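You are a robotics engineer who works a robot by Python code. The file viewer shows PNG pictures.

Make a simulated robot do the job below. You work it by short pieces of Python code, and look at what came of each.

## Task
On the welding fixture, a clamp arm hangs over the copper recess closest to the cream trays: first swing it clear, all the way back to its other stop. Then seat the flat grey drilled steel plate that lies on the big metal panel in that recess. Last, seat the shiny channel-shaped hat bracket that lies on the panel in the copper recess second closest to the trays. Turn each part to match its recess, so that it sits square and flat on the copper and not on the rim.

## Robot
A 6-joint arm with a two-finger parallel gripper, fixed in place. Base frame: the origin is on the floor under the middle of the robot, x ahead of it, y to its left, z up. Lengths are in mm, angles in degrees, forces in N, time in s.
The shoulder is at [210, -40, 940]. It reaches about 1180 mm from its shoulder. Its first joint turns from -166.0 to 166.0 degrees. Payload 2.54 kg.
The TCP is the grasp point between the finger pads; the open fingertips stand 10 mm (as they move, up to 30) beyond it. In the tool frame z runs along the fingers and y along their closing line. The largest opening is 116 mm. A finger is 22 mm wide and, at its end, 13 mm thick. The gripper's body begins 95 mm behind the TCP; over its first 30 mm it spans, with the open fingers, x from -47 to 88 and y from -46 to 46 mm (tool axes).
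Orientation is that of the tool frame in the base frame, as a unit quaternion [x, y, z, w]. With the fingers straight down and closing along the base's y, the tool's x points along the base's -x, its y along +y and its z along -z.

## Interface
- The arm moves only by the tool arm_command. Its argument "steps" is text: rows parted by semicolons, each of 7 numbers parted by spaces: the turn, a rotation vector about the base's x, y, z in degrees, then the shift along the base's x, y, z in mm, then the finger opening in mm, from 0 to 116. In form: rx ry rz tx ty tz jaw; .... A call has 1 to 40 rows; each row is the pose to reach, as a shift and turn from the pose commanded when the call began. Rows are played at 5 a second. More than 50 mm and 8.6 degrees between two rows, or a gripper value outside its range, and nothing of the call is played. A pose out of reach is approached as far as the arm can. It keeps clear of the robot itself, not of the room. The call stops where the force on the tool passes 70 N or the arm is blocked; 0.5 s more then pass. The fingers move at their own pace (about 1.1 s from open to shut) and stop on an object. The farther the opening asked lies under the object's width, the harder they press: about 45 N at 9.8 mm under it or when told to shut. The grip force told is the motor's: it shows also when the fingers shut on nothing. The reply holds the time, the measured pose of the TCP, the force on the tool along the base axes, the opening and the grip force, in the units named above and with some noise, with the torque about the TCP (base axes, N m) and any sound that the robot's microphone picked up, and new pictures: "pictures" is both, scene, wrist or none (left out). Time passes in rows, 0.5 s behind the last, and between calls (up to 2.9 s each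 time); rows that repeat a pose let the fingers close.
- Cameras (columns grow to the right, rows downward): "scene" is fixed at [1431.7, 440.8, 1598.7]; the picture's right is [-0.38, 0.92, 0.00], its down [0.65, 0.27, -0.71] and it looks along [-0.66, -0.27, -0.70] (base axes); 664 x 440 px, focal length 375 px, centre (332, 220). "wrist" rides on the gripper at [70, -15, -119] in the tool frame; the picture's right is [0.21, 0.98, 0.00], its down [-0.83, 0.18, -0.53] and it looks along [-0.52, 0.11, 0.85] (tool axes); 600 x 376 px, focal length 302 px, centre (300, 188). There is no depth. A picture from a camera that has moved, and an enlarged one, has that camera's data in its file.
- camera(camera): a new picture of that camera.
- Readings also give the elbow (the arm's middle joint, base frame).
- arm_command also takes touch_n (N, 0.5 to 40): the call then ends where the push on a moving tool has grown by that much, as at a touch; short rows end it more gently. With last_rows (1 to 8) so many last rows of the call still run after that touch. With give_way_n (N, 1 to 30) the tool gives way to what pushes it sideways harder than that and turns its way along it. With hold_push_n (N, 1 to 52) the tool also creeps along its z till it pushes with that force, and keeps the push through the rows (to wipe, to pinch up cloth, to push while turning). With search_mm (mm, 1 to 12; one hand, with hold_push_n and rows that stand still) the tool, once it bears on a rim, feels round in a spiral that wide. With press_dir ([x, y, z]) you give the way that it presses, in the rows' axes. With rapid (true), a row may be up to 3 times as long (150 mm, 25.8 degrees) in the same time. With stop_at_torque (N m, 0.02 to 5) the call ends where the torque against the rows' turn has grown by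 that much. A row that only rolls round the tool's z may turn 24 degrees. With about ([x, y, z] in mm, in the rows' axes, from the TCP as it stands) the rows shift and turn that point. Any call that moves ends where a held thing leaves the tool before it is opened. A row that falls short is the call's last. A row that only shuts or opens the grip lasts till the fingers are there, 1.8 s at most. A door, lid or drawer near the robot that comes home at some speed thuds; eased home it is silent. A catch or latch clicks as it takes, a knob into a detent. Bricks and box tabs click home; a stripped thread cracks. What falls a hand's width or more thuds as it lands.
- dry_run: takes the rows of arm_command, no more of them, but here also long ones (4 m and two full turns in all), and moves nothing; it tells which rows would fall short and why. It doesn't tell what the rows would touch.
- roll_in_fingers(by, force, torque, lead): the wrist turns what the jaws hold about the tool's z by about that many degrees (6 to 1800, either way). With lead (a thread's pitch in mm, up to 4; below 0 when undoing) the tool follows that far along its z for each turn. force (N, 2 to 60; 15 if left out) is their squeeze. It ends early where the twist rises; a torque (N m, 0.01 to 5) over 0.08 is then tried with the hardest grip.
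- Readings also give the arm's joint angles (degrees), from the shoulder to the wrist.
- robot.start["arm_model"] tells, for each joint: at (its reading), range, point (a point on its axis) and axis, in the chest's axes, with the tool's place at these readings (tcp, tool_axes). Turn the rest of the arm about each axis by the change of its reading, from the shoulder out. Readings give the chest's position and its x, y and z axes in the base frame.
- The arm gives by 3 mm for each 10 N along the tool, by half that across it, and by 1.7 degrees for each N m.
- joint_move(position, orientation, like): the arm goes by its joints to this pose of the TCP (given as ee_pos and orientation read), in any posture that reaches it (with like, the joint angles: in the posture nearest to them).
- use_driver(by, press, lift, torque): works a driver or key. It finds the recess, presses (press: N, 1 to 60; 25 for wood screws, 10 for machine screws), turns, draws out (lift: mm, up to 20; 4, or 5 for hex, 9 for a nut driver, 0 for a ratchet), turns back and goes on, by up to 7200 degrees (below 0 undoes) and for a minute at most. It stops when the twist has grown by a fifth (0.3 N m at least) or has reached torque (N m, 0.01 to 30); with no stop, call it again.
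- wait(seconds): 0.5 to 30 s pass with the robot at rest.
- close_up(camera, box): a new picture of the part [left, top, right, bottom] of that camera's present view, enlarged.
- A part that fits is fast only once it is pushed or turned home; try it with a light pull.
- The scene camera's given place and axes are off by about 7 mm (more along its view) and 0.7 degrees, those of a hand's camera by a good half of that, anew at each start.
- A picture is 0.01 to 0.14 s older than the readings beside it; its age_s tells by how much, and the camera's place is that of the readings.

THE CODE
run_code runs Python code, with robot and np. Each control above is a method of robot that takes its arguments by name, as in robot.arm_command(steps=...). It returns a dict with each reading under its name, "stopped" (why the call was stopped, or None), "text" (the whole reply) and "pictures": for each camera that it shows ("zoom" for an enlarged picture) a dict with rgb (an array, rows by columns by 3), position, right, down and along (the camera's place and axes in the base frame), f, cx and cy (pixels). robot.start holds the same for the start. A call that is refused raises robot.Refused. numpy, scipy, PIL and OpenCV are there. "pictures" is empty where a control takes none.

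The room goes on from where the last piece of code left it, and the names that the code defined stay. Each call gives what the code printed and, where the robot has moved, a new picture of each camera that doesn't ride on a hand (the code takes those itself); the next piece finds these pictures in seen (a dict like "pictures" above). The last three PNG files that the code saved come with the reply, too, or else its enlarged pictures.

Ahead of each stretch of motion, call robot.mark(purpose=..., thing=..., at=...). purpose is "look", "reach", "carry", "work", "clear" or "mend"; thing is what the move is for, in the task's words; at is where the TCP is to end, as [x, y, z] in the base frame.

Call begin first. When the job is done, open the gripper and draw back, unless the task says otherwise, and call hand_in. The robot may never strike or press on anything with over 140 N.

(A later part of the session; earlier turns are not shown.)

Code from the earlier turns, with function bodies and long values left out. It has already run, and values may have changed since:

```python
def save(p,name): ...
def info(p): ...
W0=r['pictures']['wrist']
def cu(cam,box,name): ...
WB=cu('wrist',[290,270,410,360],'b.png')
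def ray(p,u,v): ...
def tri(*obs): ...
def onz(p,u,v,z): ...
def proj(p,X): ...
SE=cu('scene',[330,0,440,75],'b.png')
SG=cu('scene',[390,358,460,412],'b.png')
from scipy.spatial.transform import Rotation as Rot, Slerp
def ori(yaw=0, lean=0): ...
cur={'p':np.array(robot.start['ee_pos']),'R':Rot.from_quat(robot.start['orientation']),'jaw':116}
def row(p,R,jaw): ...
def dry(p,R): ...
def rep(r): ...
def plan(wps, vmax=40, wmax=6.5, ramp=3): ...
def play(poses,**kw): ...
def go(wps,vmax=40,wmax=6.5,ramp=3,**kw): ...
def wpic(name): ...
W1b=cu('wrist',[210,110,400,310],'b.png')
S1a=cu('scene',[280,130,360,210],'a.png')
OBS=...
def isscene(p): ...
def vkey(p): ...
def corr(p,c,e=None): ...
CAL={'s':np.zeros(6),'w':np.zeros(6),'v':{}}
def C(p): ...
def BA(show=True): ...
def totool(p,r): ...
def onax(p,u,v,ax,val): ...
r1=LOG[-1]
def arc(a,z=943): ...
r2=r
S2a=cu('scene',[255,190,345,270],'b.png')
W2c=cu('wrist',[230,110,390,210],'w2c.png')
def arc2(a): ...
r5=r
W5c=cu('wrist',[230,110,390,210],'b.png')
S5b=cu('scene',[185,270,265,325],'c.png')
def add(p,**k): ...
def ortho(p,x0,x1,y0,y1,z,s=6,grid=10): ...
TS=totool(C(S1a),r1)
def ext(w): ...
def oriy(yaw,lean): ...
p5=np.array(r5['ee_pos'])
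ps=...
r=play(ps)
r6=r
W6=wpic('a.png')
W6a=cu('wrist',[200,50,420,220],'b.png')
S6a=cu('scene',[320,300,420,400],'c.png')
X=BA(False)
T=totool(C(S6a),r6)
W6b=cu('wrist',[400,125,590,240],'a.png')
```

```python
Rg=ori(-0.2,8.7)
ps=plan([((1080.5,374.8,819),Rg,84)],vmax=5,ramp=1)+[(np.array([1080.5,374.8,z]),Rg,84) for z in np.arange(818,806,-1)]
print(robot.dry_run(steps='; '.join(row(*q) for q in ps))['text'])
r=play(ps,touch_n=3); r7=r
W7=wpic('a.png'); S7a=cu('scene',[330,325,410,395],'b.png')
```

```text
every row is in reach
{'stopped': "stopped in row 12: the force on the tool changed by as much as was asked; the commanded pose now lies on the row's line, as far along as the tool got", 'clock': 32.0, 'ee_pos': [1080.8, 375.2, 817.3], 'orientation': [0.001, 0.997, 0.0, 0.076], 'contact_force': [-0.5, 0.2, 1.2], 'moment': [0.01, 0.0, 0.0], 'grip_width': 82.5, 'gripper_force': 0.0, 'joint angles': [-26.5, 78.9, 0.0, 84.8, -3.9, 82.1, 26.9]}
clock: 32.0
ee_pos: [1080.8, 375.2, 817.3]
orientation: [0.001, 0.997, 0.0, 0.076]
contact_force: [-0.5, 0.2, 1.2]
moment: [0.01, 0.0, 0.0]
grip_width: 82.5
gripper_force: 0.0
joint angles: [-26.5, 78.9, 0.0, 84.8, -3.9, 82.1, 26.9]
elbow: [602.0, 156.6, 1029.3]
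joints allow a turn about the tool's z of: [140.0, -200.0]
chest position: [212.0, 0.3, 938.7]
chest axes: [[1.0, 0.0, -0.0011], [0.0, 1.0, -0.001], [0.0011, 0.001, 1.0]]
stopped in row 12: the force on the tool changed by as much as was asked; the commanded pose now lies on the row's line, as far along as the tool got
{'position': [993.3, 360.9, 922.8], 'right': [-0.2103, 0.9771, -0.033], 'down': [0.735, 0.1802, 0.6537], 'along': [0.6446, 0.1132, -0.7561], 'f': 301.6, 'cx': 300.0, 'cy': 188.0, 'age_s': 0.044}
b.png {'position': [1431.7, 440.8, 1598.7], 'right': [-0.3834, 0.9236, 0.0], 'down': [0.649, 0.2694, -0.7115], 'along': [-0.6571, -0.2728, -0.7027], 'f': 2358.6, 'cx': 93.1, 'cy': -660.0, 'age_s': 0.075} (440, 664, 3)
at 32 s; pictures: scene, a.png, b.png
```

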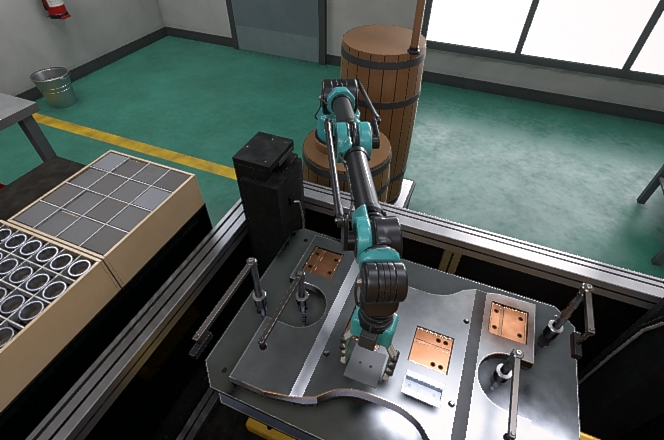

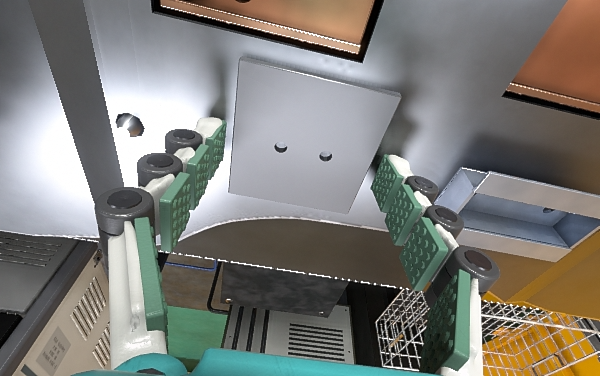

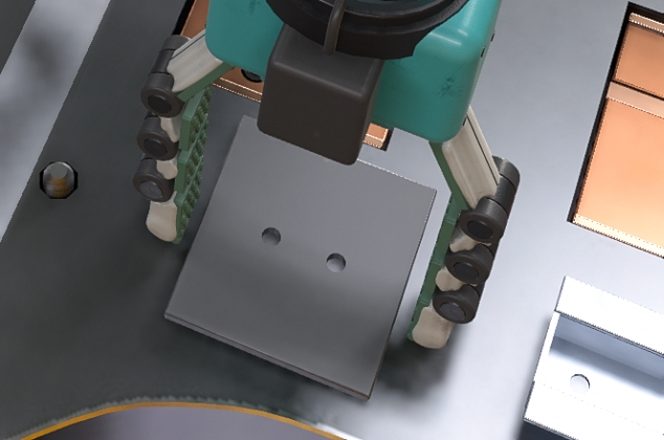

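```python
p=cur['p'].copy(); Rg=cur['R']
r=play([(p+[0,-0.5,1.2],Rg,76),(p+[0,-0.6,2.0],Rg,62),(p+[0,-0.6,2.0],Rg,62),(p+[0,-0.6,2.0],Rg,62)]); r8=r
W8=wpic('a.png'); W8a=cu('wrist',[190,50,440,220],'b.png'); S8a=cu('scene',[330,325,410,395],'c.png')
```

```text
{'stopped': None, 'clock': 33.3, 'ee_pos': [1081.5, 374.9, 819.1], 'orientation': [0.002, 0.997, 0.0, 0.075], 'contact_force': [-1.4, -0.2, 0.3], 'moment': [-0.14, 0.12, -0.01], 'grip_width': 73.7, 'gripper_force': 44.9, 'joint angles': [-26.4, 79.0, 0.0, 84.3, -3.9, 82.2, 26.8]}
{'position': [993.2, 359.2, 925.0], 'right': [-0.2092, 0.9774, -0.0301], 'down': [0.7377, 0.178, 0.6513], 'along': [0.6419, 0.114, -0.7582], 'f': 301.6, 'cx': 300.0, 'cy': 188.0, 'age_s': 0.045}
b.png {'position': [993.2, 359.2, 925.0], 'right': [-0.2092, 0.9774, -0.0301], 'down': [0.7377, 0.178, 0.6513], 'along': [0.6419, 0.114, -0.7582], 'f': 667.2, 'cx': 266.8, 'cy': 305.2, 'age_s': 0.045} (376, 600, 3)
c.png {'position': [1431.7, 440.8, 1598.7], 'right': [-0.3834, 0.9236, 0.0], 'down': [0.649, 0.2694, -0.7115], 'along': [-0.6571, -0.2728, -0.7027], 'f': 2358.6, 'cx': 93.1, 'cy': -660.0, 'age_s': 0.076} (440, 664, 3)
at 33 s; pictures: scene, a.png, b.png, c.png
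```

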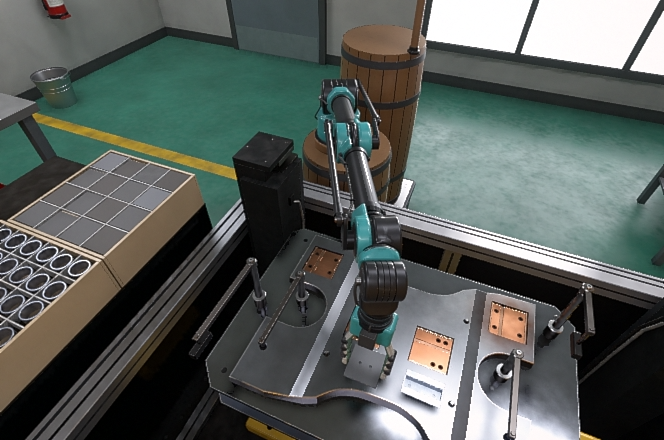

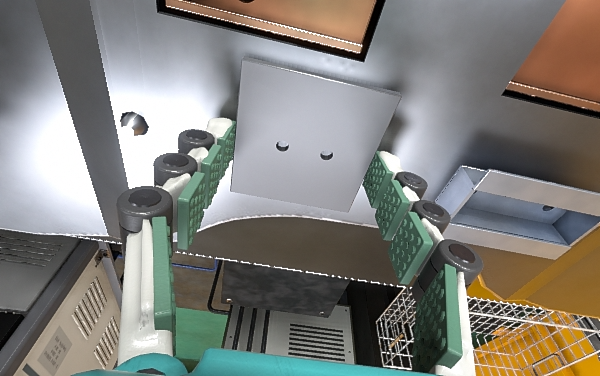

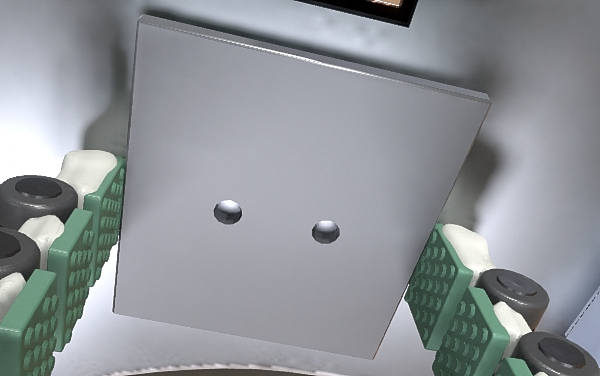

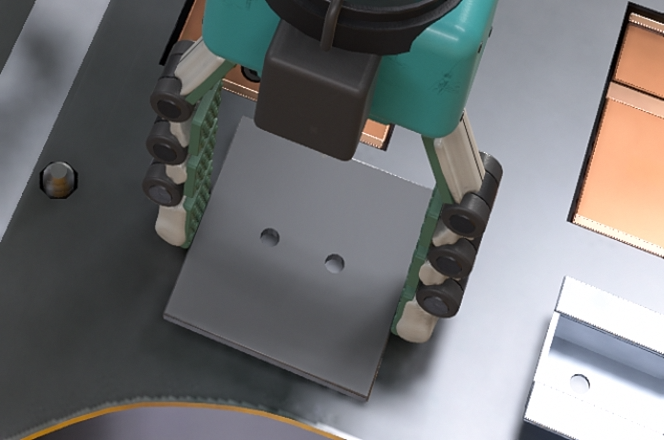

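```python
robot.mark(purpose='carry',thing='flat grey drilled steel plate',at=[842.5,170,811])
pg=cur['p'].copy()
r=go([(pg+[-4,-1,18],Rg,62)],vmax=8,ramp=2); r9=r
W9a=cu('wrist',[190,50,440,220],'b.png'); S9a=cu('scene',[330,315,410,385],'c.png')
```

```text
{'stopped': None, 'clock': 34.4, 'ee_pos': [1078.0, 372.9, 836.0], 'orientation': [0.001, 0.997, -0.001, 0.076], 'contact_force': [0.3, 0.0, -0.8], 'moment': [-0.01, 0.01, -0.03], 'grip_width': 73.7, 'gripper_force': 44.9, 'joint angles': [-26.4, 76.7, 0.0, 84.4, -3.9, 82.2, 26.8]}
b.png {'position': [989.3, 356.9, 941.9], 'right': [-0.2108, 0.977, -0.0338], 'down': [0.7366, 0.1815, 0.6516], 'along': [0.6427, 0.1125, -0.7578], 'f': 667.2, 'cx': 266.8, 'cy': 305.2, 'age_s': 0.027} (376, 600, 3)
c.png {'position': [1431.7, 440.8, 1598.7], 'right': [-0.3834, 0.9236, 0.0], 'down': [0.649, 0.2694, -0.7115], 'along': [-0.6571, -0.2728, -0.7027], 'f': 2358.6, 'cx': 93.1, 'cy': -597.1, 'age_s': 0.091} (440, 664, 3)
at 34 s; pictures: scene, b.png, c.png
```

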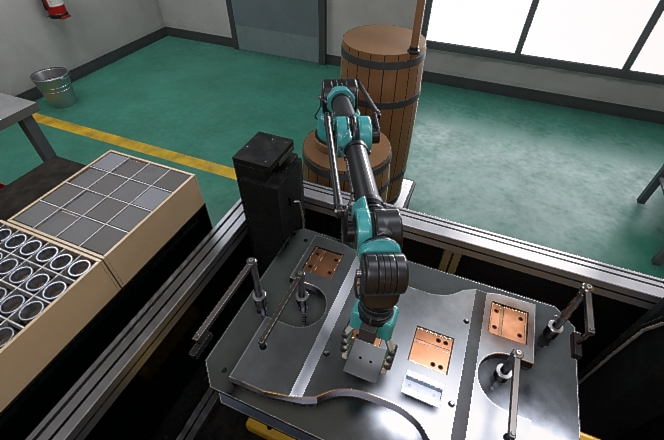

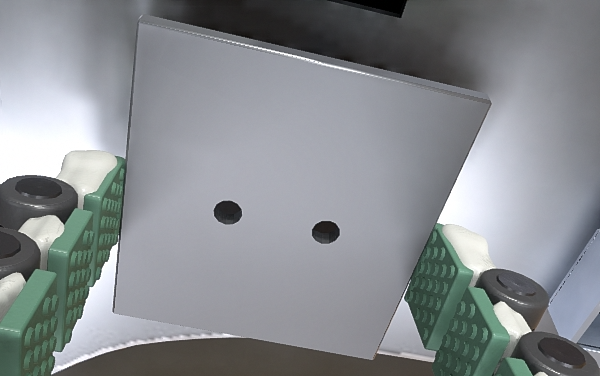

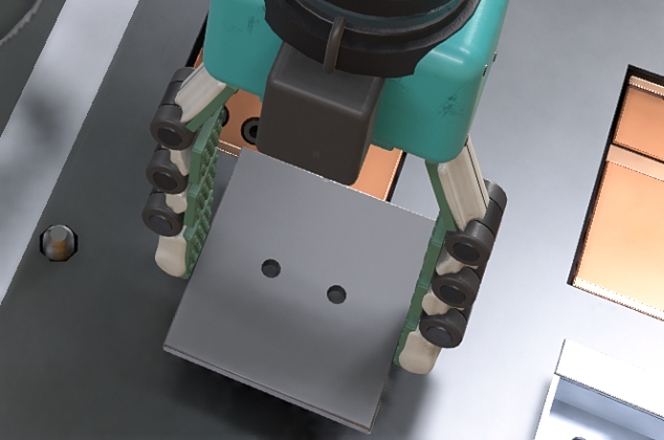

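```python
Rp=Rot.from_euler('z',0.2,degrees=True)*Rg
r=go([((975,335,852),Rg,62),((868,250,848),Rp,62),((842.7,170.5,823),Rp,62)],vmax=26,ramp=3); r10=r
W10=wpic('a.png'); W10a=cu('wrist',[190,50,440,220],'b.png'); S10a=cu('scene',[280,220,370,295],'c.png')
```

```text
{'stopped': None, 'clock': 38.4, 'ee_pos': [843.4, 170.4, 823.1], 'orientation': [0.0, 0.997, 0.002, 0.076], 'contact_force': [0.5, 0.6, -2.6], 'moment': [0.02, -0.01, -0.02], 'grip_width': 73.7, 'gripper_force': 44.9, 'joint angles': [-19.4, 31.0, 0.0, 130.1, -2.7, 81.7, 19.6]}
{'position': [755.7, 154.5, 928.9], 'right': [-0.2102, 0.9772, -0.0298], 'down': [0.7362, 0.1782, 0.6528], 'along': [0.6433, 0.1153, -0.7569], 'f': 301.6, 'cx': 300.0, 'cy': 188.0, 'age_s': 0.054}
b.png {'position': [755.7, 154.5, 928.9], 'right': [-0.2102, 0.9772, -0.0298], 'down': [0.7362, 0.1782, 0.6528], 'along': [0.6433, 0.1153, -0.7569], 'f': 667.2, 'cx': 266.8, 'cy': 305.2, 'age_s': 0.054} (376, 600, 3)
c.png {'position': [1431.7, 440.8, 1598.7], 'right': [-0.3834, 0.9236, 0.0], 'down': [0.649, 0.2694, -0.7115], 'along': [-0.6571, -0.2728, -0.7027], 'f': 2201.3, 'cx': 373.1, 'cy': 0.0, 'age_s': 0.085} (440, 664, 3)
at 38 s; pictures: scene, a.png, b.png, c.png
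```

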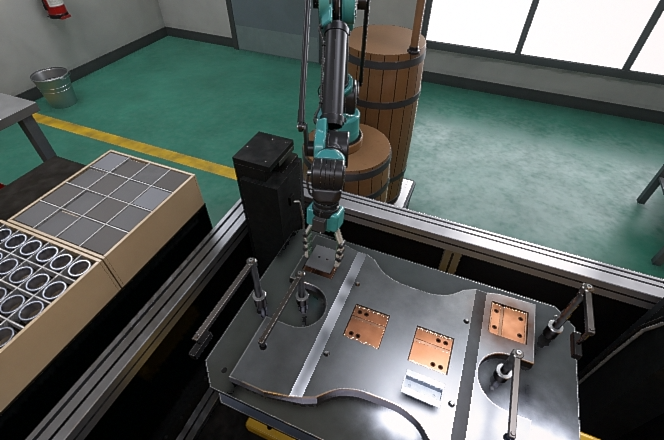

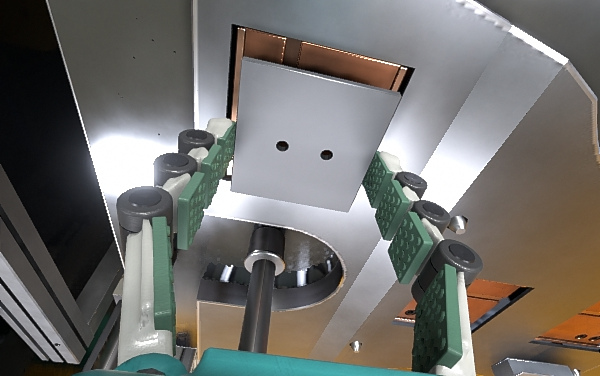

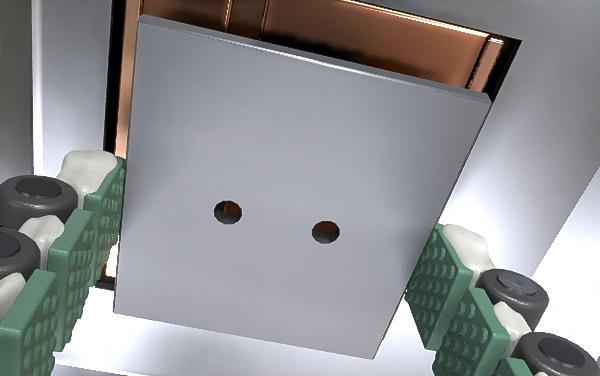

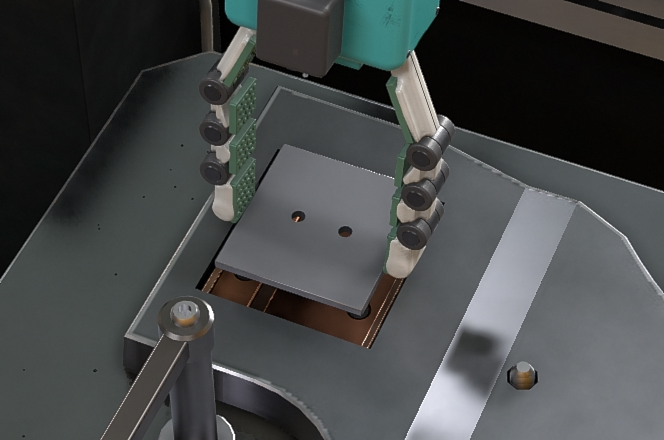

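```python
W10b=cu('wrist',[215,10,430,130],'a.png')
print([proj(C(W10b),X[n]) for n in ['r1a','r1b']],proj(C(W10a),X['r1d']),proj(C(W10a),X['r1b']))
for n,o in {'h1':((228,212),(298,216)),'h2':((326,232.5),(345,231)),'a':((139,21),(285,144)),'c':((374,359),(364,311)),'d':((113,312),(214,262))}.items():
    print(n,*tri((C(W10a),*o[0]),(C(S10a),*o[1])))
print([onz(C(W8a),u,v,X['ph1'][2]) for u,v in [(228,212),(326,232),(139,20),(492,102),(374,359),(113,312)]])
```

```text
a.png {'position': [755.7, 154.5, 928.9], 'right': [-0.2102, 0.9772, -0.0298], 'down': [0.7362, 0.1782, 0.6528], 'along': [0.6433, 0.1153, -0.7569], 'f': 841.8, 'cx': 237.2, 'cy': 517.3, 'age_s': 0.054} (376, 600, 3)
[array([44.7, 61.3]), array([559.5, 185.5])] [ 94.4 289.8] [522.3  42.2]
h1 [842.9 158.6 797.5] [0.4, 0.4]
h2 [843.  182.6 797.9] [0.3, 0.3]
a [803.8 134.3 797. ] [0.3, 0.3]
c [882.1 207.9 797. ] [0.2, 0.2]
d [882.4 133.6 796.4] [0.5, 0.5]
[array([1079.7,  363.5,  793.9]), array([1080. ,  387.3,  793.9]), array([1040.4,  339.2,  793.9]), array([1041. ,  412.1,  793.9]), array([1118.5,  411.8,  793.9]), array([1117.9,  338.7,  793.9])]
at 38 s; pictures: a.png
```

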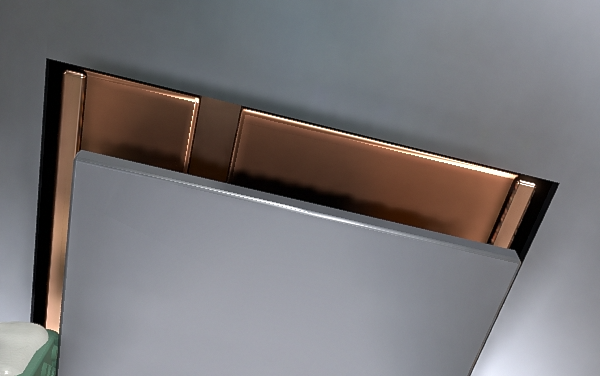

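```python
p=cur['p']+[-0.6,-0.2,0]
ps=[(p+[0,0,-d],Rp,62) for d in [3,6,8,9,10,11,12,13,14,15,16,17,18,19,20,21]]
r=play(ps,touch_n=4); r11=r
W11b=cu('wrist',[215,10,430,130],'a.png'); W11a=cu('wrist',[190,50,440,220],'b.png'); S11a=cu('scene',[280,220,370,295],'c.png')
```

```text
{'stopped': "stopped in row 9: the force on the tool changed by as much as was asked; the commanded pose now lies on the row's line, as far along as the tool got", 'clock': 40.8, 'ee_pos': [842.5, 171.3, 811.5], 'orientation': [0.0, 0.997, 0.002, 0.076], 'contact_force': [0.0, 0.1, -1.8], 'moment': [-0.08, 0.05, -0.02], 'grip_width': 73.7, 'gripper_force': 44.6, 'joint angles': [-19.4, 31.9, 0.0, 131.8, -2.8, 81.7, 19.7]}
clock: 40.8
ee_pos: [842.5, 171.3, 811.5]
orientation: [0.0, 0.997, 0.002, 0.076]
contact_force: [0.0, 0.1, -1.8]
moment: [-0.08, 0.05, -0.02]
grip_width: 73.7
gripper_force: 44.6
joint angles: [-19.4, 31.9, 0.0, 131.8, -2.8, 81.7, 19.7]
elbow: [432.6, 39.2, 1318.3]
joints allow a turn about the tool's z of: [150.0, -190.0]
chest position: [211.8, -0.3, 938.7]
chest axes: [[1.0, 0.0, -0.001], [0.0, 1.0, -0.0004], [0.001, 0.0004, 1.0]]
stopped in row 9: the force on the tool changed by as much as was asked; the commanded pose now lies on the row's line, as far along as the tool got
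a.png {'position': [753.4, 155.2, 918.0], 'right': [-0.2111, 0.9771, -0.0294], 'down': [0.737, 0.1788, 0.6518], 'along': [0.6421, 0.116, -0.7579], 'f': 841.8, 'cx': 237.2, 'cy': 517.3, 'age_s': 0.03} (376, 600, 3)
b.png {'position': [753.4, 155.2, 918.0], 'right': [-0.2111, 0.9771, -0.0294], 'down': [0.737, 0.1788, 0.6518], 'along': [0.6421, 0.116, -0.7579], 'f': 667.2, 'cx': 266.8, 'cy': 305.2, 'age_s': 0.03} (376, 600, 3)
c.png {'position': [1431.7, 440.8, 1598.7], 'right': [-0.3834, 0.9236, 0.0], 'down': [0.649, 0.2694, -0.7115], 'along': [-0.6571, -0.2728, -0.7027], 'f': 2201.3, 'cx': 373.1, 'cy': 0.0, 'age_s': 0.062} (440, 664, 3)
at 41 s; pictures: scene, a.png, b.png, c.png
```

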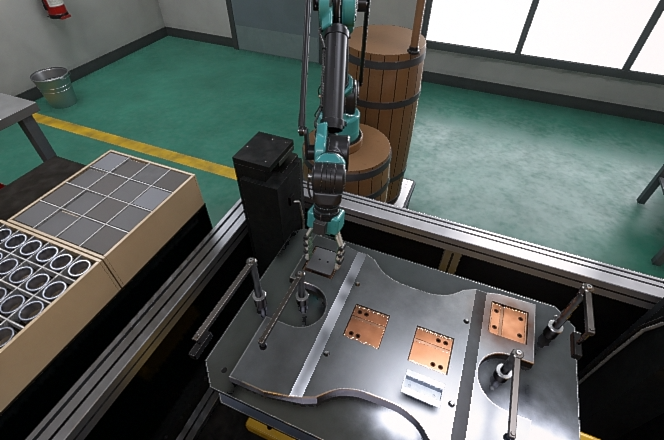

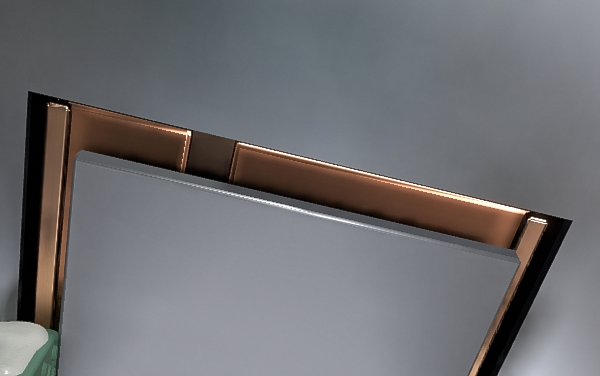

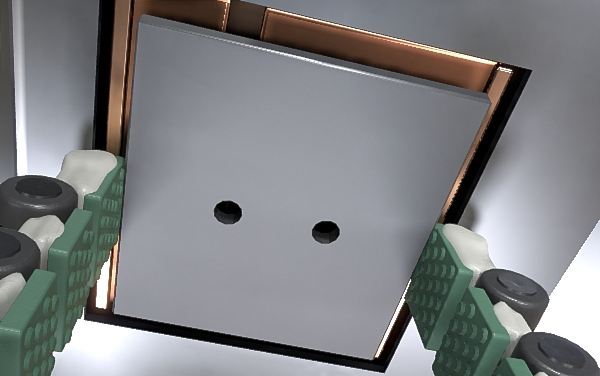

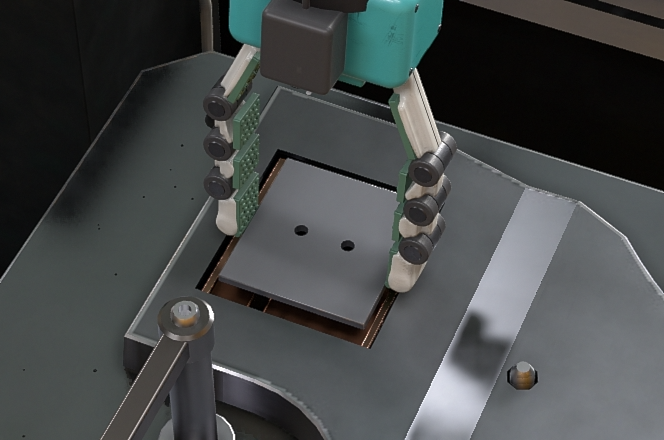

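```python
zr=X['r1a'][2]
rc=np.array([onz(C(W11b),28,91,zr),onz(C(W11b),573,220,zr),onz(C(W11a),385,373,zr),onz(C(W11a),84,319,zr)]); print(rc,rc.mean(0))
pc=np.array([onz(C(W11a),u,v,zr+5) for u,v in [(139,20),(492,102),(374,359),(113,312)]]); print(pc,pc.mean(0))
```

```text
[[794.6 126.6 780.9]
 [794.9 216.  780.9]
 [889.3 215.6 780.9]
 [888.5 126.3 780.9]] [841.9 171.1 780.9]
[[801.1 135.3 785.9]
 [801.6 208.7 785.9]
 [879.7 208.6 785.9]
 [879.2 134.9 785.9]] [840.4 171.9 785.9]
at 41 s; pictures: none, as the robot has not moved
```

```python
p=cur['p']+[0.4,-0.6,0]; Rq=cur['R']
robot.mark(purpose='clear',thing='flat grey drilled steel plate',at=p.tolist())
r=play([(p,Rq,62),(p,Rq,82)]); r12=r
print(r['text'])
W12b=cu('wrist',[215,10,430,130],'a.png'); W12a=cu('wrist',[190,40,440,230],'b.png'); S12a=cu('scene',[280,220,370,295],'c.png')
```

```text
{'stopped': None, 'clock': 41.6, 'ee_pos': [842.7, 170.0, 810.8], 'orientation': [0.0, 0.997, 0.002, 0.075], 'contact_force': [-1.1, -0.1, 0.7], 'moment': [0.0, -0.01, 0.01], 'grip_width': 81.6, 'gripper_force': 0.0, 'joint angles': [-19.3, 32.0, 0.0, 131.8, -2.7, 81.8, 19.6]}
clock: 41.6
ee_pos: [842.7, 170.0, 810.8]
orientation: [0.0, 0.997, 0.002, 0.075]
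contact_force: [-1.1, -0.1, 0.7]
moment: [0.0, -0.01, 0.01]
grip_width: 81.6
gripper_force: 0.0
joint angles: [-19.3, 32.0, 0.0, 131.8, -2.7, 81.8, 19.6]
elbow: [435.5, 37.7, 1314.3]
joints allow a turn about the tool's z of: [150.0, -190.0]
chest position: [211.8, -0.4, 938.7]
chest axes: [[1.0, 0.0, -0.0009], [0.0, 1.0, -0.0004], [0.0009, 0.0004, 1.0]]
a.png {'position': [755.1, 153.9, 917.0], 'right': [-0.2103, 0.9772, -0.03], 'down': [0.7367, 0.1786, 0.6522], 'along': [0.6426, 0.1149, -0.7575], 'f': 841.8, 'cx': 237.2, 'cy': 517.3, 'age_s': 0.049} (376, 600, 3)
b.png {'position': [755.1, 153.9, 917.0], 'right': [-0.2103, 0.9772, -0.03], 'down': [0.7367, 0.1786, 0.6522], 'along': [0.6426, 0.1149, -0.7575], 'f': 596.9, 'cx': 270.3, 'cy': 292.9, 'age_s': 0.049} (376, 600, 3)
c.png {'position': [1431.7, 440.8, 1598.7], 'right': [-0.3834, 0.9236, 0.0], 'down': [0.649, 0.2694, -0.7115], 'along': [-0.6571, -0.2728, -0.7027], 'f': 2201.3, 'cx': 373.1, 'cy': 0.0, 'age_s': 0.081} (440, 664, 3)
at 42 s; pictures: scene, a.png, b.png, c.png
```

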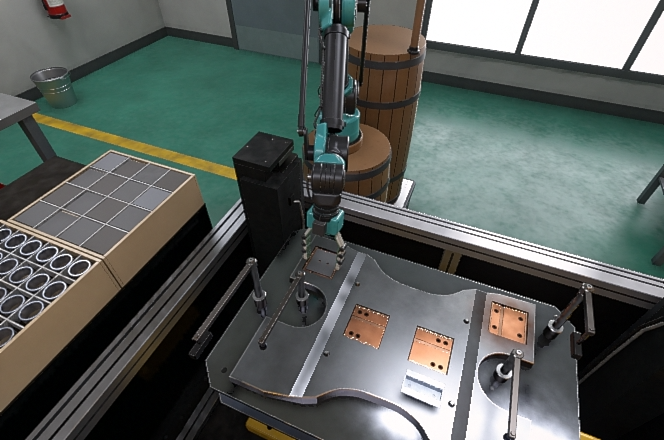

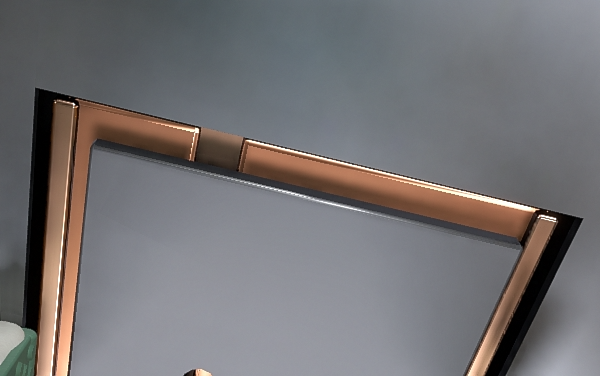

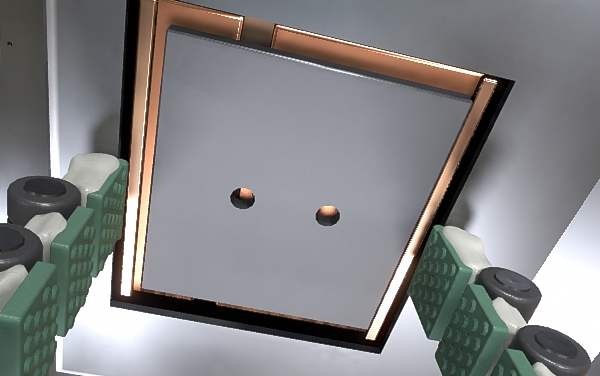

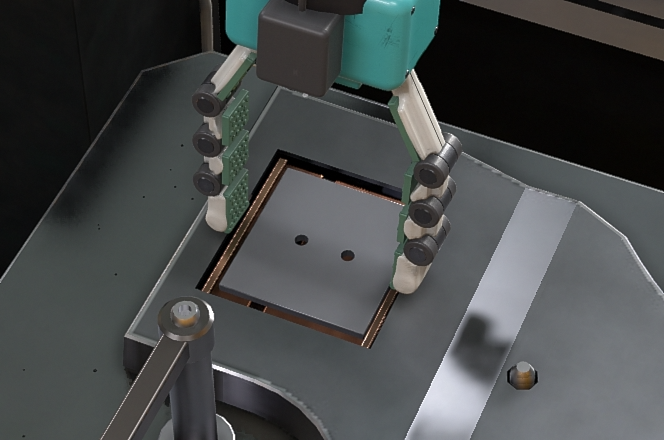

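```python
for n,o in {'h1':((242.5,198),(301,240)),'h2':((328,215.5),(348,255.5)),'a':((166,32),(289,166)),'c':((364,330),(366,334)),'d':((141,290),(219,285)),'rd':((110,305),(194,289)),'rc':((381,354),(370,349))}.items():
    print(n,*tri((C(W12a),*o[0]),(C(S12a),*o[1])))
add(W6b,b1=(185,78),b2=(564,163),b3=(380,331))
X=BA(False)
for n in ['b1','b2','b3','b4','r2a','r2b','r2c','r2d','r2s1','r1s1']: print(n,X[n],[round(float(np.linalg.norm(proj(C(p),X[n])-[u,v])),1) for p,u,v in OBS[n]])
print('pin',tri((C(W6b),519,235),(C(SG),553,363)))
for l in (26,27,28,29): print(l,dry((1080,501,824),ori(-0.6,l))[:80],dry((1070,501,860),ori(-0.6,l))[:80])
```

```text
h1 [842.3 159.5 779.2] [0.3, 0.3]
h2 [842.3 183.7 779.3] [0.2, 0.2]
a [802.8 135.3 780.2] [0.0, 0.0]
c [881.8 208.  779.3] [1.0, 1.0]
d [881.9 134.8 779.4] [0.1, 0.1]
rd [889.4 125.6 780.7] [0.3, 0.3]
rc [889.7 214.8 781.4] [0.4, 0.4]
rms 0.5418097173773413 s [-0.23, 0.33, -0.11, -5.99, 5.63, -10.85] w [-0.2, -0.1, 0.11, -0.6, 0.64, -1.8] sd w [0.07, 0.06, 0.09, 0.47, 1.26, 1.96]
b1 [1062.7  461.5  808.9] [0.2, 0.3, 0.3]
b2 [1064.1  542.8  808.5] [0.1, 0.8, 0.5]
b3 [1115.1  541.8  809.7] [0.3, 0.7, 0.6]
b4 [1114.1  460.6  809.2] [0.1, 0.4, 1.0]
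r2a [939.2 301.5 789.1] [0.3, 0.6, 0.5]
r2b [939.4 390.4 789.3] [0.2, 0.5, 0.3]
r2c [1033.3  390.   789.5] [0.1, 0.6, 0.3]
r2d [1033.1  301.3  788.9] [0.1, 0.3, 0.1, 0.0]
r2s1 [955.  317.8 782.9] [0.3, 0.7, 0.2, 0.7]
r1s1 [818.3 141.3 775. ] [0.5, 1.0, 0.1, 0.2, 0.5]
pin (array([1090.1,  564.1,  797.4]), [0.1, 0.1])
26 every row is in reach every row is in reach
27 every row is in reach every row is in reach
28 every row is in reach every row is in reach
29 every row is in reach every row is in reach
at 42 s; pictures: scene
```

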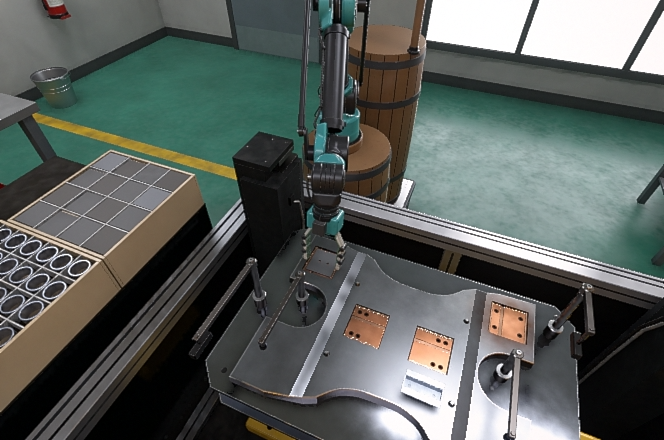

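```python
Rb=ori(-0.85,28)
p=cur['p'].copy()
ps=plan([(p+[0,3,35],cur['R'],84),((895,305,875),ori(0,16),90),((1066,501.7,854),Rb,92)],vmax=38)
print(len(ps),robot.dry_run(steps='; '.join(row(*q) for q in ps))['text'])
robot.mark(purpose='reach',thing='hat bracket',at=[1081,501.7,826])
r=play(ps); r13=r
W13=wpic('a.png'); W13a=cu('wrist',[180,80,440,250],'b.png'); S13a=cu('scene',[380,330,470,415],'c.png')
```

```text
14 every row is in reach
{'stopped': None, 'clock': 45.7, 'ee_pos': [1066.5, 502.5, 855.2], 'orientation': [0.008, 0.971, -0.003, 0.24], 'contact_force': [-0.2, -0.9, 0.3], 'moment': [0.01, 0.01, 0.01], 'grip_width': 91.8, 'gripper_force': 0.1, 'joint angles': [-36.2, 71.9, 0.0, 90.6, -17.7, 68.1, 40.6]}
{'position': [947.2, 488.3, 926.6], 'right': [-0.1741, 0.9796, -0.101], 'down': [0.485, 0.1746, 0.8568], 'along': [0.857, 0.1002, -0.5056], 'f': 301.6, 'cx': 300.0, 'cy': 188.0, 'age_s': 0.043}
b.png {'position': [947.2, 488.3, 926.6], 'right': [-0.1741, 0.9796, -0.101], 'down': [0.485, 0.1746, 0.8568], 'along': [0.857, 0.1002, -0.5056], 'f': 667.2, 'cx': 277.9, 'cy': 238.9, 'age_s': 0.043} (376, 600, 3)
c.png {'position': [1431.7, 440.8, 1598.7], 'right': [-0.3834, 0.9236, 0.0], 'down': [0.649, 0.2694, -0.7115], 'along': [-0.6571, -0.2728, -0.7027], 'f': 1942.3, 'cx': -149.4, 'cy': -569.4, 'age_s': 0.108} (440, 664, 3)
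at 46 s; pictures: scene, a.png, b.png, c.png
```

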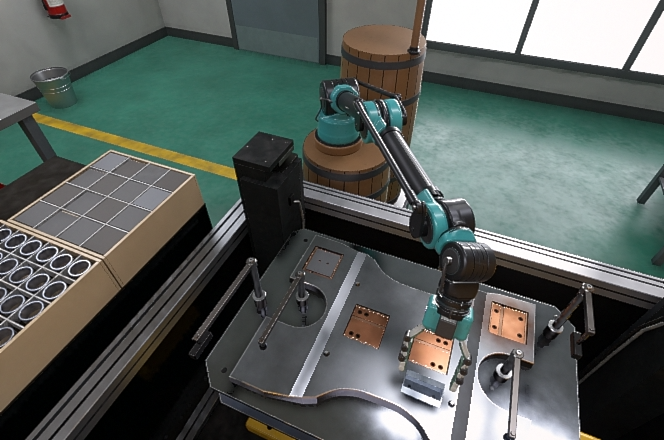

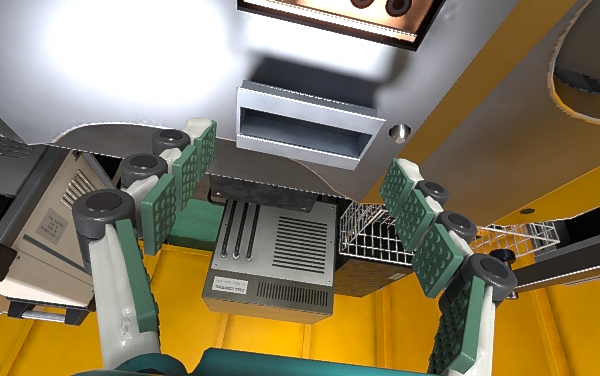

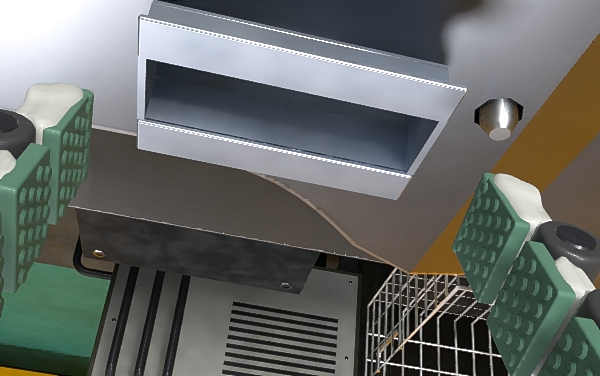

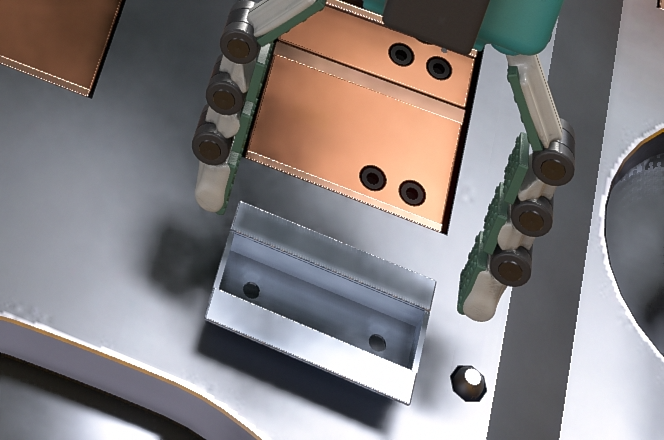

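```python
B=[]
for n,o in {'b1':((139,17),(240,201)),'b2':((467,90),(437,281)),'b3':((397,200),(410,402)),'b4':((137,148),(206,317)),'pin':((499.5,133),(473,377))}.items():
    t=tri((C(W13a),*o[0]),(C(S13a),*o[1])); B.append(t[0]); print(n,*t)
print(np.mean(B[:4],0))
T=totool(C(W13a),r13); print([onax(T,u,v,0,11) for u,v in [(94,90),(486,172)]])
print(np.array(r13['ee_pos'])-cur['p'])
```

```text
b1 [1061.7  461.8  807.3] [0.3, 0.3]
b2 [1063.2  543.6  807.7] [0.4, 0.4]
b3 [1113.9  542.4  808.5] [0.6, 0.6]
b4 [1112.9  460.9  807.8] [0.3, 0.3]
pin [1089.4  565.4  795.3] [0.6, 0.6]
[1087.9  502.2  807.8]
[array([ 11. , -47. ,  27.7]), array([11. , 48.5, 26.1])]
[0.5 0.8 1.2]
at 46 s; pictures: none, as the robot has not moved
```

```python
pb=np.array([1080,501.3,825.0])
r=go([(pb,Rb,89)],vmax=9,ramp=2,touch_n=5)
if r['stopped'] is None:
    r=play([(pb,Rb,70)])
r14=r
W14=wpic('a.png'); W14a=cu('wrist',[180,70,440,240],'b.png'); S14a=cu('scene',[380,330,470,415],'c.png')
```

```text
{'stopped': None, 'clock': 47.6, 'ee_pos': [1079.6, 500.6, 824.3], 'orientation': [0.008, 0.971, -0.004, 0.24], 'contact_force': [0.0, 0.7, -0.6], 'moment': [0.01, -0.01, -0.01], 'grip_width': 88.4, 'gripper_force': 0.0, 'joint angles': [-35.7, 76.4, 0.0, 90.1, -17.5, 68.0, 40.0]}
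{'stopped': None, 'clock': 48.5, 'ee_pos': [1079.6, 501.1, 824.2], 'orientation': [0.008, 0.971, -0.002, 0.239], 'contact_force': [-0.8, -0.7, -0.2], 'moment': [0.07, -0.02, 0.0], 'grip_width': 82.1, 'gripper_force': 44.9, 'joint angles': [-35.7, 76.6, 0.0, 89.9, -17.4, 68.0, 40.0]}
{'position': [961.3, 486.7, 897.0], 'right': [-0.1733, 0.9798, -0.0996], 'down': [0.4858, 0.1731, 0.8568], 'along': [0.8568, 0.1001, -0.5059], 'f': 301.6, 'cx': 300.0, 'cy': 188.0, 'age_s': 0.049}
b.png {'position': [961.3, 486.7, 897.0], 'right': [-0.1733, 0.9798, -0.0996], 'down': [0.4858, 0.1731, 0.8568], 'along': [0.8568, 0.1001, -0.5059], 'f': 667.2, 'cx': 277.9, 'cy': 261.0, 'age_s': 0.049} (376, 600, 3)
c.png {'position': [1431.7, 440.8, 1598.7], 'right': [-0.3834, 0.9236, 0.0], 'down': [0.649, 0.2694, -0.7115], 'along': [-0.6571, -0.2728, -0.7027], 'f': 1942.3, 'cx': -149.4, 'cy': -569.4, 'age_s': 0.047} (440, 664, 3)
at 49 s; pictures: scene, a.png, b.png, c.png
```

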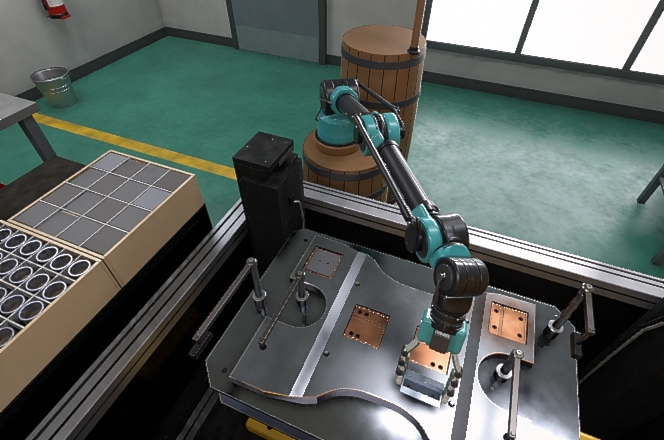

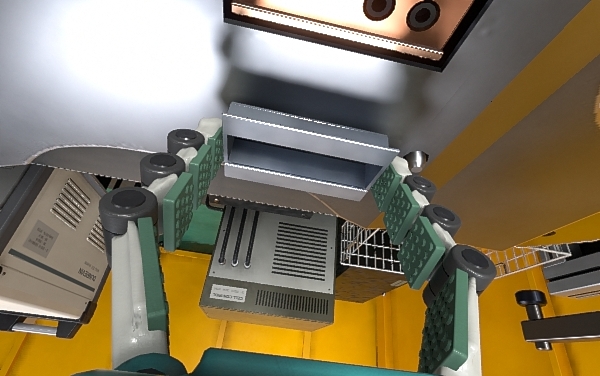

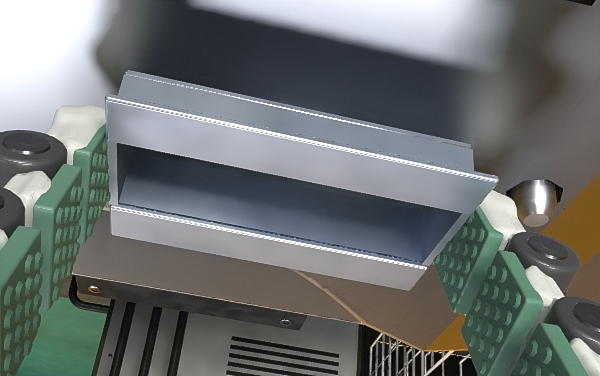

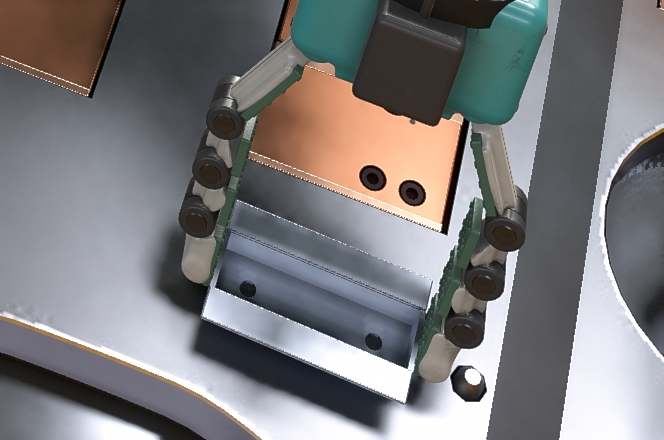

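```python
robot.mark(purpose='carry',thing='hat bracket',at=[977.7,346.2,818])
Rc=Rot.from_euler('z',0.8,degrees=True)*Rb
ps=plan([(pb+[-5,-4,20],Rb,70),((1020,412,854),Rc,70),((977.7,346.2,834),Rc,70)],vmax=20)
print(len(ps),robot.dry_run(steps='; '.join(row(*q) for q in ps))['text'])
r=play(ps); r15=r
W15=wpic('a.png'); W15a=cu('wrist',[180,55,440,225],'b.png'); S15a=cu('scene',[325,280,415,360],'c.png')
```

```text
13 every row is in reach
{'stopped': None, 'clock': 51.6, 'ee_pos': [975.5, 345.5, 833.8], 'orientation': [-0.002, 0.97, 0.0, 0.243], 'contact_force': [-0.5, -0.4, -1.5], 'moment': [-0.01, 0.03, -0.02], 'grip_width': 82.1, 'gripper_force': 45.0, 'joint angles': [-30.6, 45.0, 0.0, 120.9, -15.1, 66.0, 33.5]}
{'position': [856.8, 328.4, 904.8], 'right': [-0.1931, 0.9758, -0.1023], 'down': [0.4775, 0.1845, 0.8591], 'along': [0.8571, 0.1171, -0.5016], 'f': 301.6, 'cx': 300.0, 'cy': 188.0, 'age_s': 0.051}
b.png {'position': [856.8, 328.4, 904.8], 'right': [-0.1931, 0.9758, -0.1023], 'down': [0.4775, 0.1845, 0.8591], 'along': [0.8571, 0.1171, -0.5016], 'f': 667.2, 'cx': 277.9, 'cy': 294.2, 'age_s': 0.051} (376, 600, 3)
c.png {'position': [1431.7, 440.8, 1598.7], 'right': [-0.3834, 0.9236, 0.0], 'down': [0.649, 0.2694, -0.7115], 'along': [-0.6571, -0.2728, -0.7027], 'f': 2063.7, 'cx': 123.0, 'cy': -330.0, 'age_s': 0.082} (440, 664, 3)
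at 52 s; pictures: scene, a.png, b.png, c.png
```

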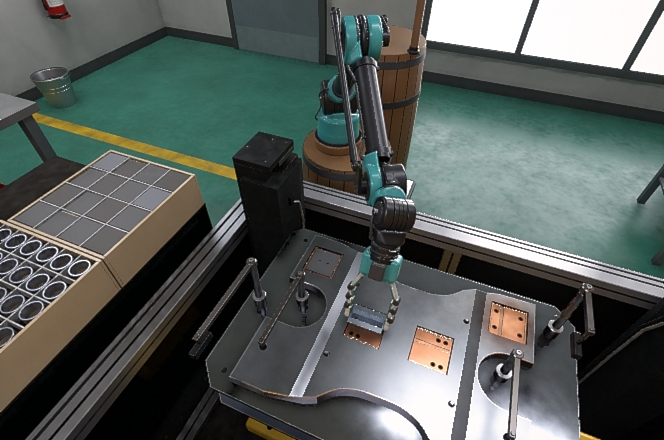

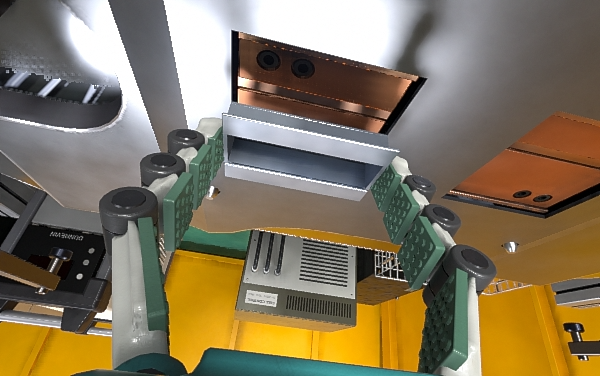

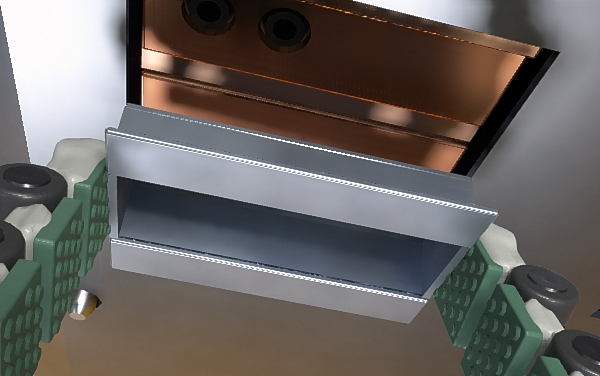

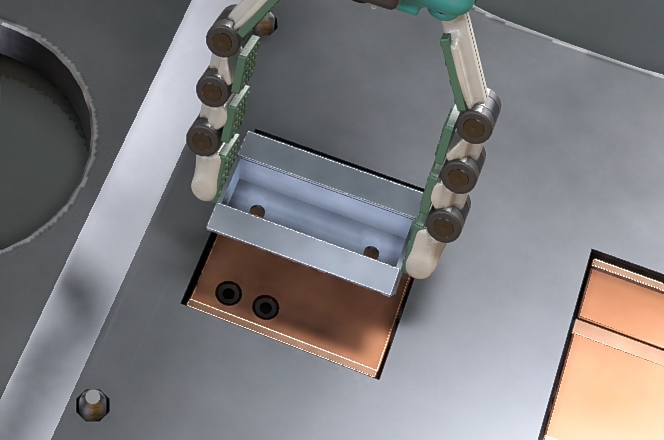

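```python
B=[]
for n,o in {'b1':((106,130),(247,131)),'b2':((498,214),(431,196)),'b3':((410,324),(395,297)),'b4':((112,268),(207,228)),'r2b':((559,52),None)}.items():
    if o[1] is None: print(n,onz(C(W15a),*o[0],X['r2b'][2]),X['r2b']); continue
    t=tri((C(W15a),*o[0]),(C(S15a),*o[1])); B.append(t[0]); print(n,*t)
B=np.array(B); print(B.mean(0)); d=B[1]+B[2]-B[0]-B[3]; print('yaw',np.degrees(np.arctan2(-d[0],d[1])))
print(onz(C(W15),232,30,X['r2a'][2]),X['r2a'], np.mean([X[n] for n in ['r2a','r2b','r2c','r2d']],0))
print(onz(C(S15a),181,303,789.1),onz(C(S15a),379,379,789.4))
```

```text
b1 [959.  303.7 817. ] [0.4, 0.4]
b2 [959.3 386.8 817.1] [0.7, 0.7]
b3 [1010.8  386.6  817.9] [0.5, 0.5]
b4 [1010.7  304.2  817.8] [0.1, 0.1]
r2b [938.8 390.9 789.3] [939.4 390.4 789.3]
[985.  345.4 817.5]
yaw -0.14573999074424465
[938.3 302.5 789.1] [939.2 301.5 789.1] [986.2 345.8 789.2]
[1032.5  301.5  789.1] [1033.   389.9  789.4]
at 52 s; pictures: none, as the robot has not moved
```

```python
p=cur['p']+[0.9,0.6,0]; Rc2=Rot.from_euler('y',0.35,degrees=True)*Rc
ps=[(p+[0,0,-d],Rc2,70) for d in [3,6,8.5,11,13,14,15,16,17,18,19,20,21,22]]
r=play(ps,touch_n=4); r16=r
W16a=cu('wrist',[180,45,440,225],'b.png'); S16a=cu('scene',[325,280,415,360],'c.png')
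```

```text
{'stopped': "stopped in row 10: the force on the tool changed by as much as was asked; the commanded pose now lies on the row's line, as far along as the tool got", 'clock': 54.0, 'ee_pos': [977.6, 346.2, 819.0], 'orientation': [-0.001, 0.971, -0.002, 0.238], 'contact_force': [-0.4, -0.5, 0.4], 'moment': [0.05, 0.03, -0.01], 'grip_width': 82.1, 'gripper_force': 44.9, 'joint angles': [-30.5, 46.5, 0.0, 121.9, -14.9, 66.5, 33.4]}
clock: 54.0
ee_pos: [977.6, 346.2, 819.0]
orientation: [-0.001, 0.971, -0.002, 0.238]
contact_force: [-0.4, -0.5, 0.4]
moment: [0.05, 0.03, -0.01]
grip_width: 82.1
gripper_force: 44.9
joint angles: [-30.5, 46.5, 0.0, 121.9, -14.9, 66.5, 33.4]
elbow: [487.7, 122.6, 1246.4]
joints allow a turn about the tool's z of: [130.0, -200.0]
chest position: [210.9, 0.6, 939.0]
chest axes: [[1.0, 0.0, -0.001], [0.0, 1.0, -0.0008], [0.001, 0.0008, 1.0]]
stopped in row 10: the force on the tool changed by as much as was asked; the commanded pose now lies on the row's line, as far along as the tool got
b.png {'position': [859.5, 329.4, 890.0], 'right': [-0.1942, 0.9753, -0.1046], 'down': [0.4853, 0.1882, 0.8539], 'along': [0.8525, 0.1151, -0.5099], 'f': 630.1, 'cx': 279.1, 'cy': 298.7, 'age_s': 0.054} (376, 600, 3)
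c.png {'position': [1431.7, 440.8, 1598.7], 'right': [-0.3834, 0.9236, 0.0], 'down': [0.649, 0.2694, -0.7115], 'along': [-0.6571, -0.2728, -0.7027], 'f': 2063.7, 'cx': 123.0, 'cy': -330.0, 'age_s': 0.052} (440, 664, 3)
at 54 s; pictures: scene, b.png, c.png
```

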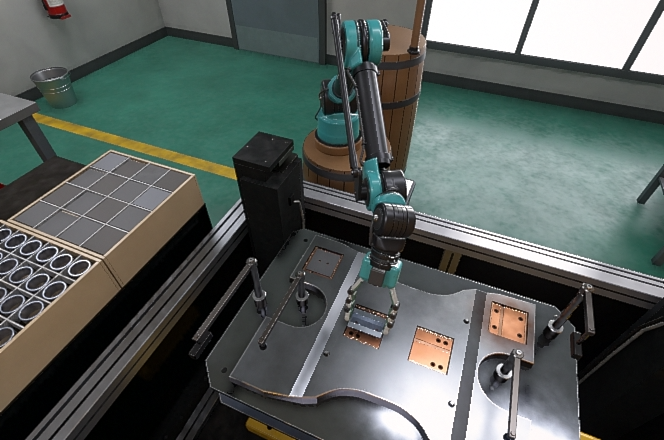

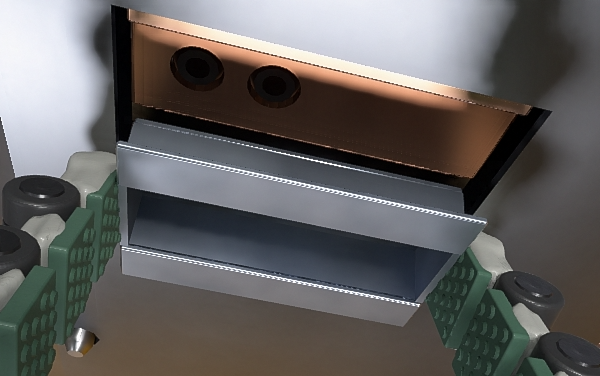

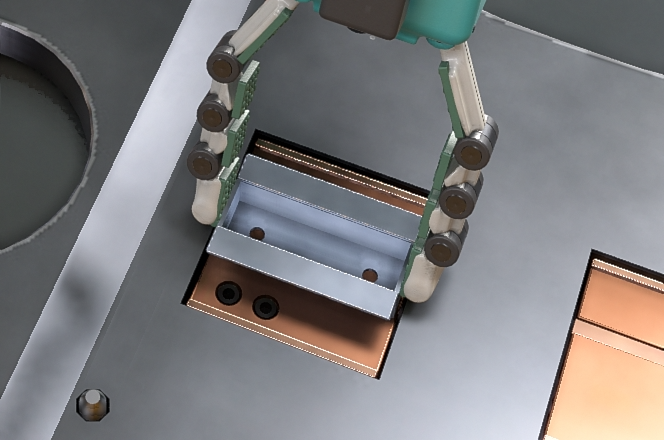

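```python
p=cur['p'].copy(); Rq=cur['R']
robot.mark(purpose='clear',thing='hat bracket',at=[915,346,965])
ps=[(p,Rq,92)]; cur['jaw']=92
ps+=plan([(p+[-8,0,40],Rq,100),((915,346,965),ori(0,8),116)],vmax=30)
r=play(ps); r17=r; print([l for l in r['text'].split('\n') if 'sound' in l])
W17=wpic('a.png'); S17a=cu('scene',[325,280,415,360],'b.png'); S17b=cu('scene',[170,230,350,390],'c.png')
```

```text
{'stopped': None, 'clock': 57.1, 'ee_pos': [914.2, 345.7, 962.8], 'orientation': [-0.001, 0.997, 0.001, 0.071], 'contact_force': [0.5, -1.0, 0.4], 'moment': [-0.01, 0.03, 0.0], 'grip_width': 115.0, 'gripper_force': 0.1, 'joint angles': [-29.9, 39.5, 0.0, 101.1, -4.0, 82.7, 30.0]}
[]
{'position': [828.2, 330.6, 1069.2], 'right': [-0.2145, 0.9763, -0.0303], 'down': [0.7396, 0.1826, 0.6478], 'along': [0.638, 0.1166, -0.7611], 'f': 301.6, 'cx': 300.0, 'cy': 188.0, 'age_s': 0.049}
b.png {'position': [1431.7, 440.8, 1598.7], 'right': [-0.3834, 0.9236, 0.0], 'down': [0.649, 0.2694, -0.7115], 'along': [-0.6571, -0.2728, -0.7027], 'f': 2063.7, 'cx': 123.0, 'cy': -330.0, 'age_s': 0.081} (440, 664, 3)
c.png {'position': [1431.7, 440.8, 1598.7], 'right': [-0.3834, 0.9236, 0.0], 'down': [0.649, 0.2694, -0.7115], 'along': [-0.6571, -0.2728, -0.7027], 'f': 1031.9, 'cx': 530.0, 'cy': -27.5, 'age_s': 0.081} (440, 664, 3)
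at 57 s; pictures: scene, a.png, b.png, c.png
```

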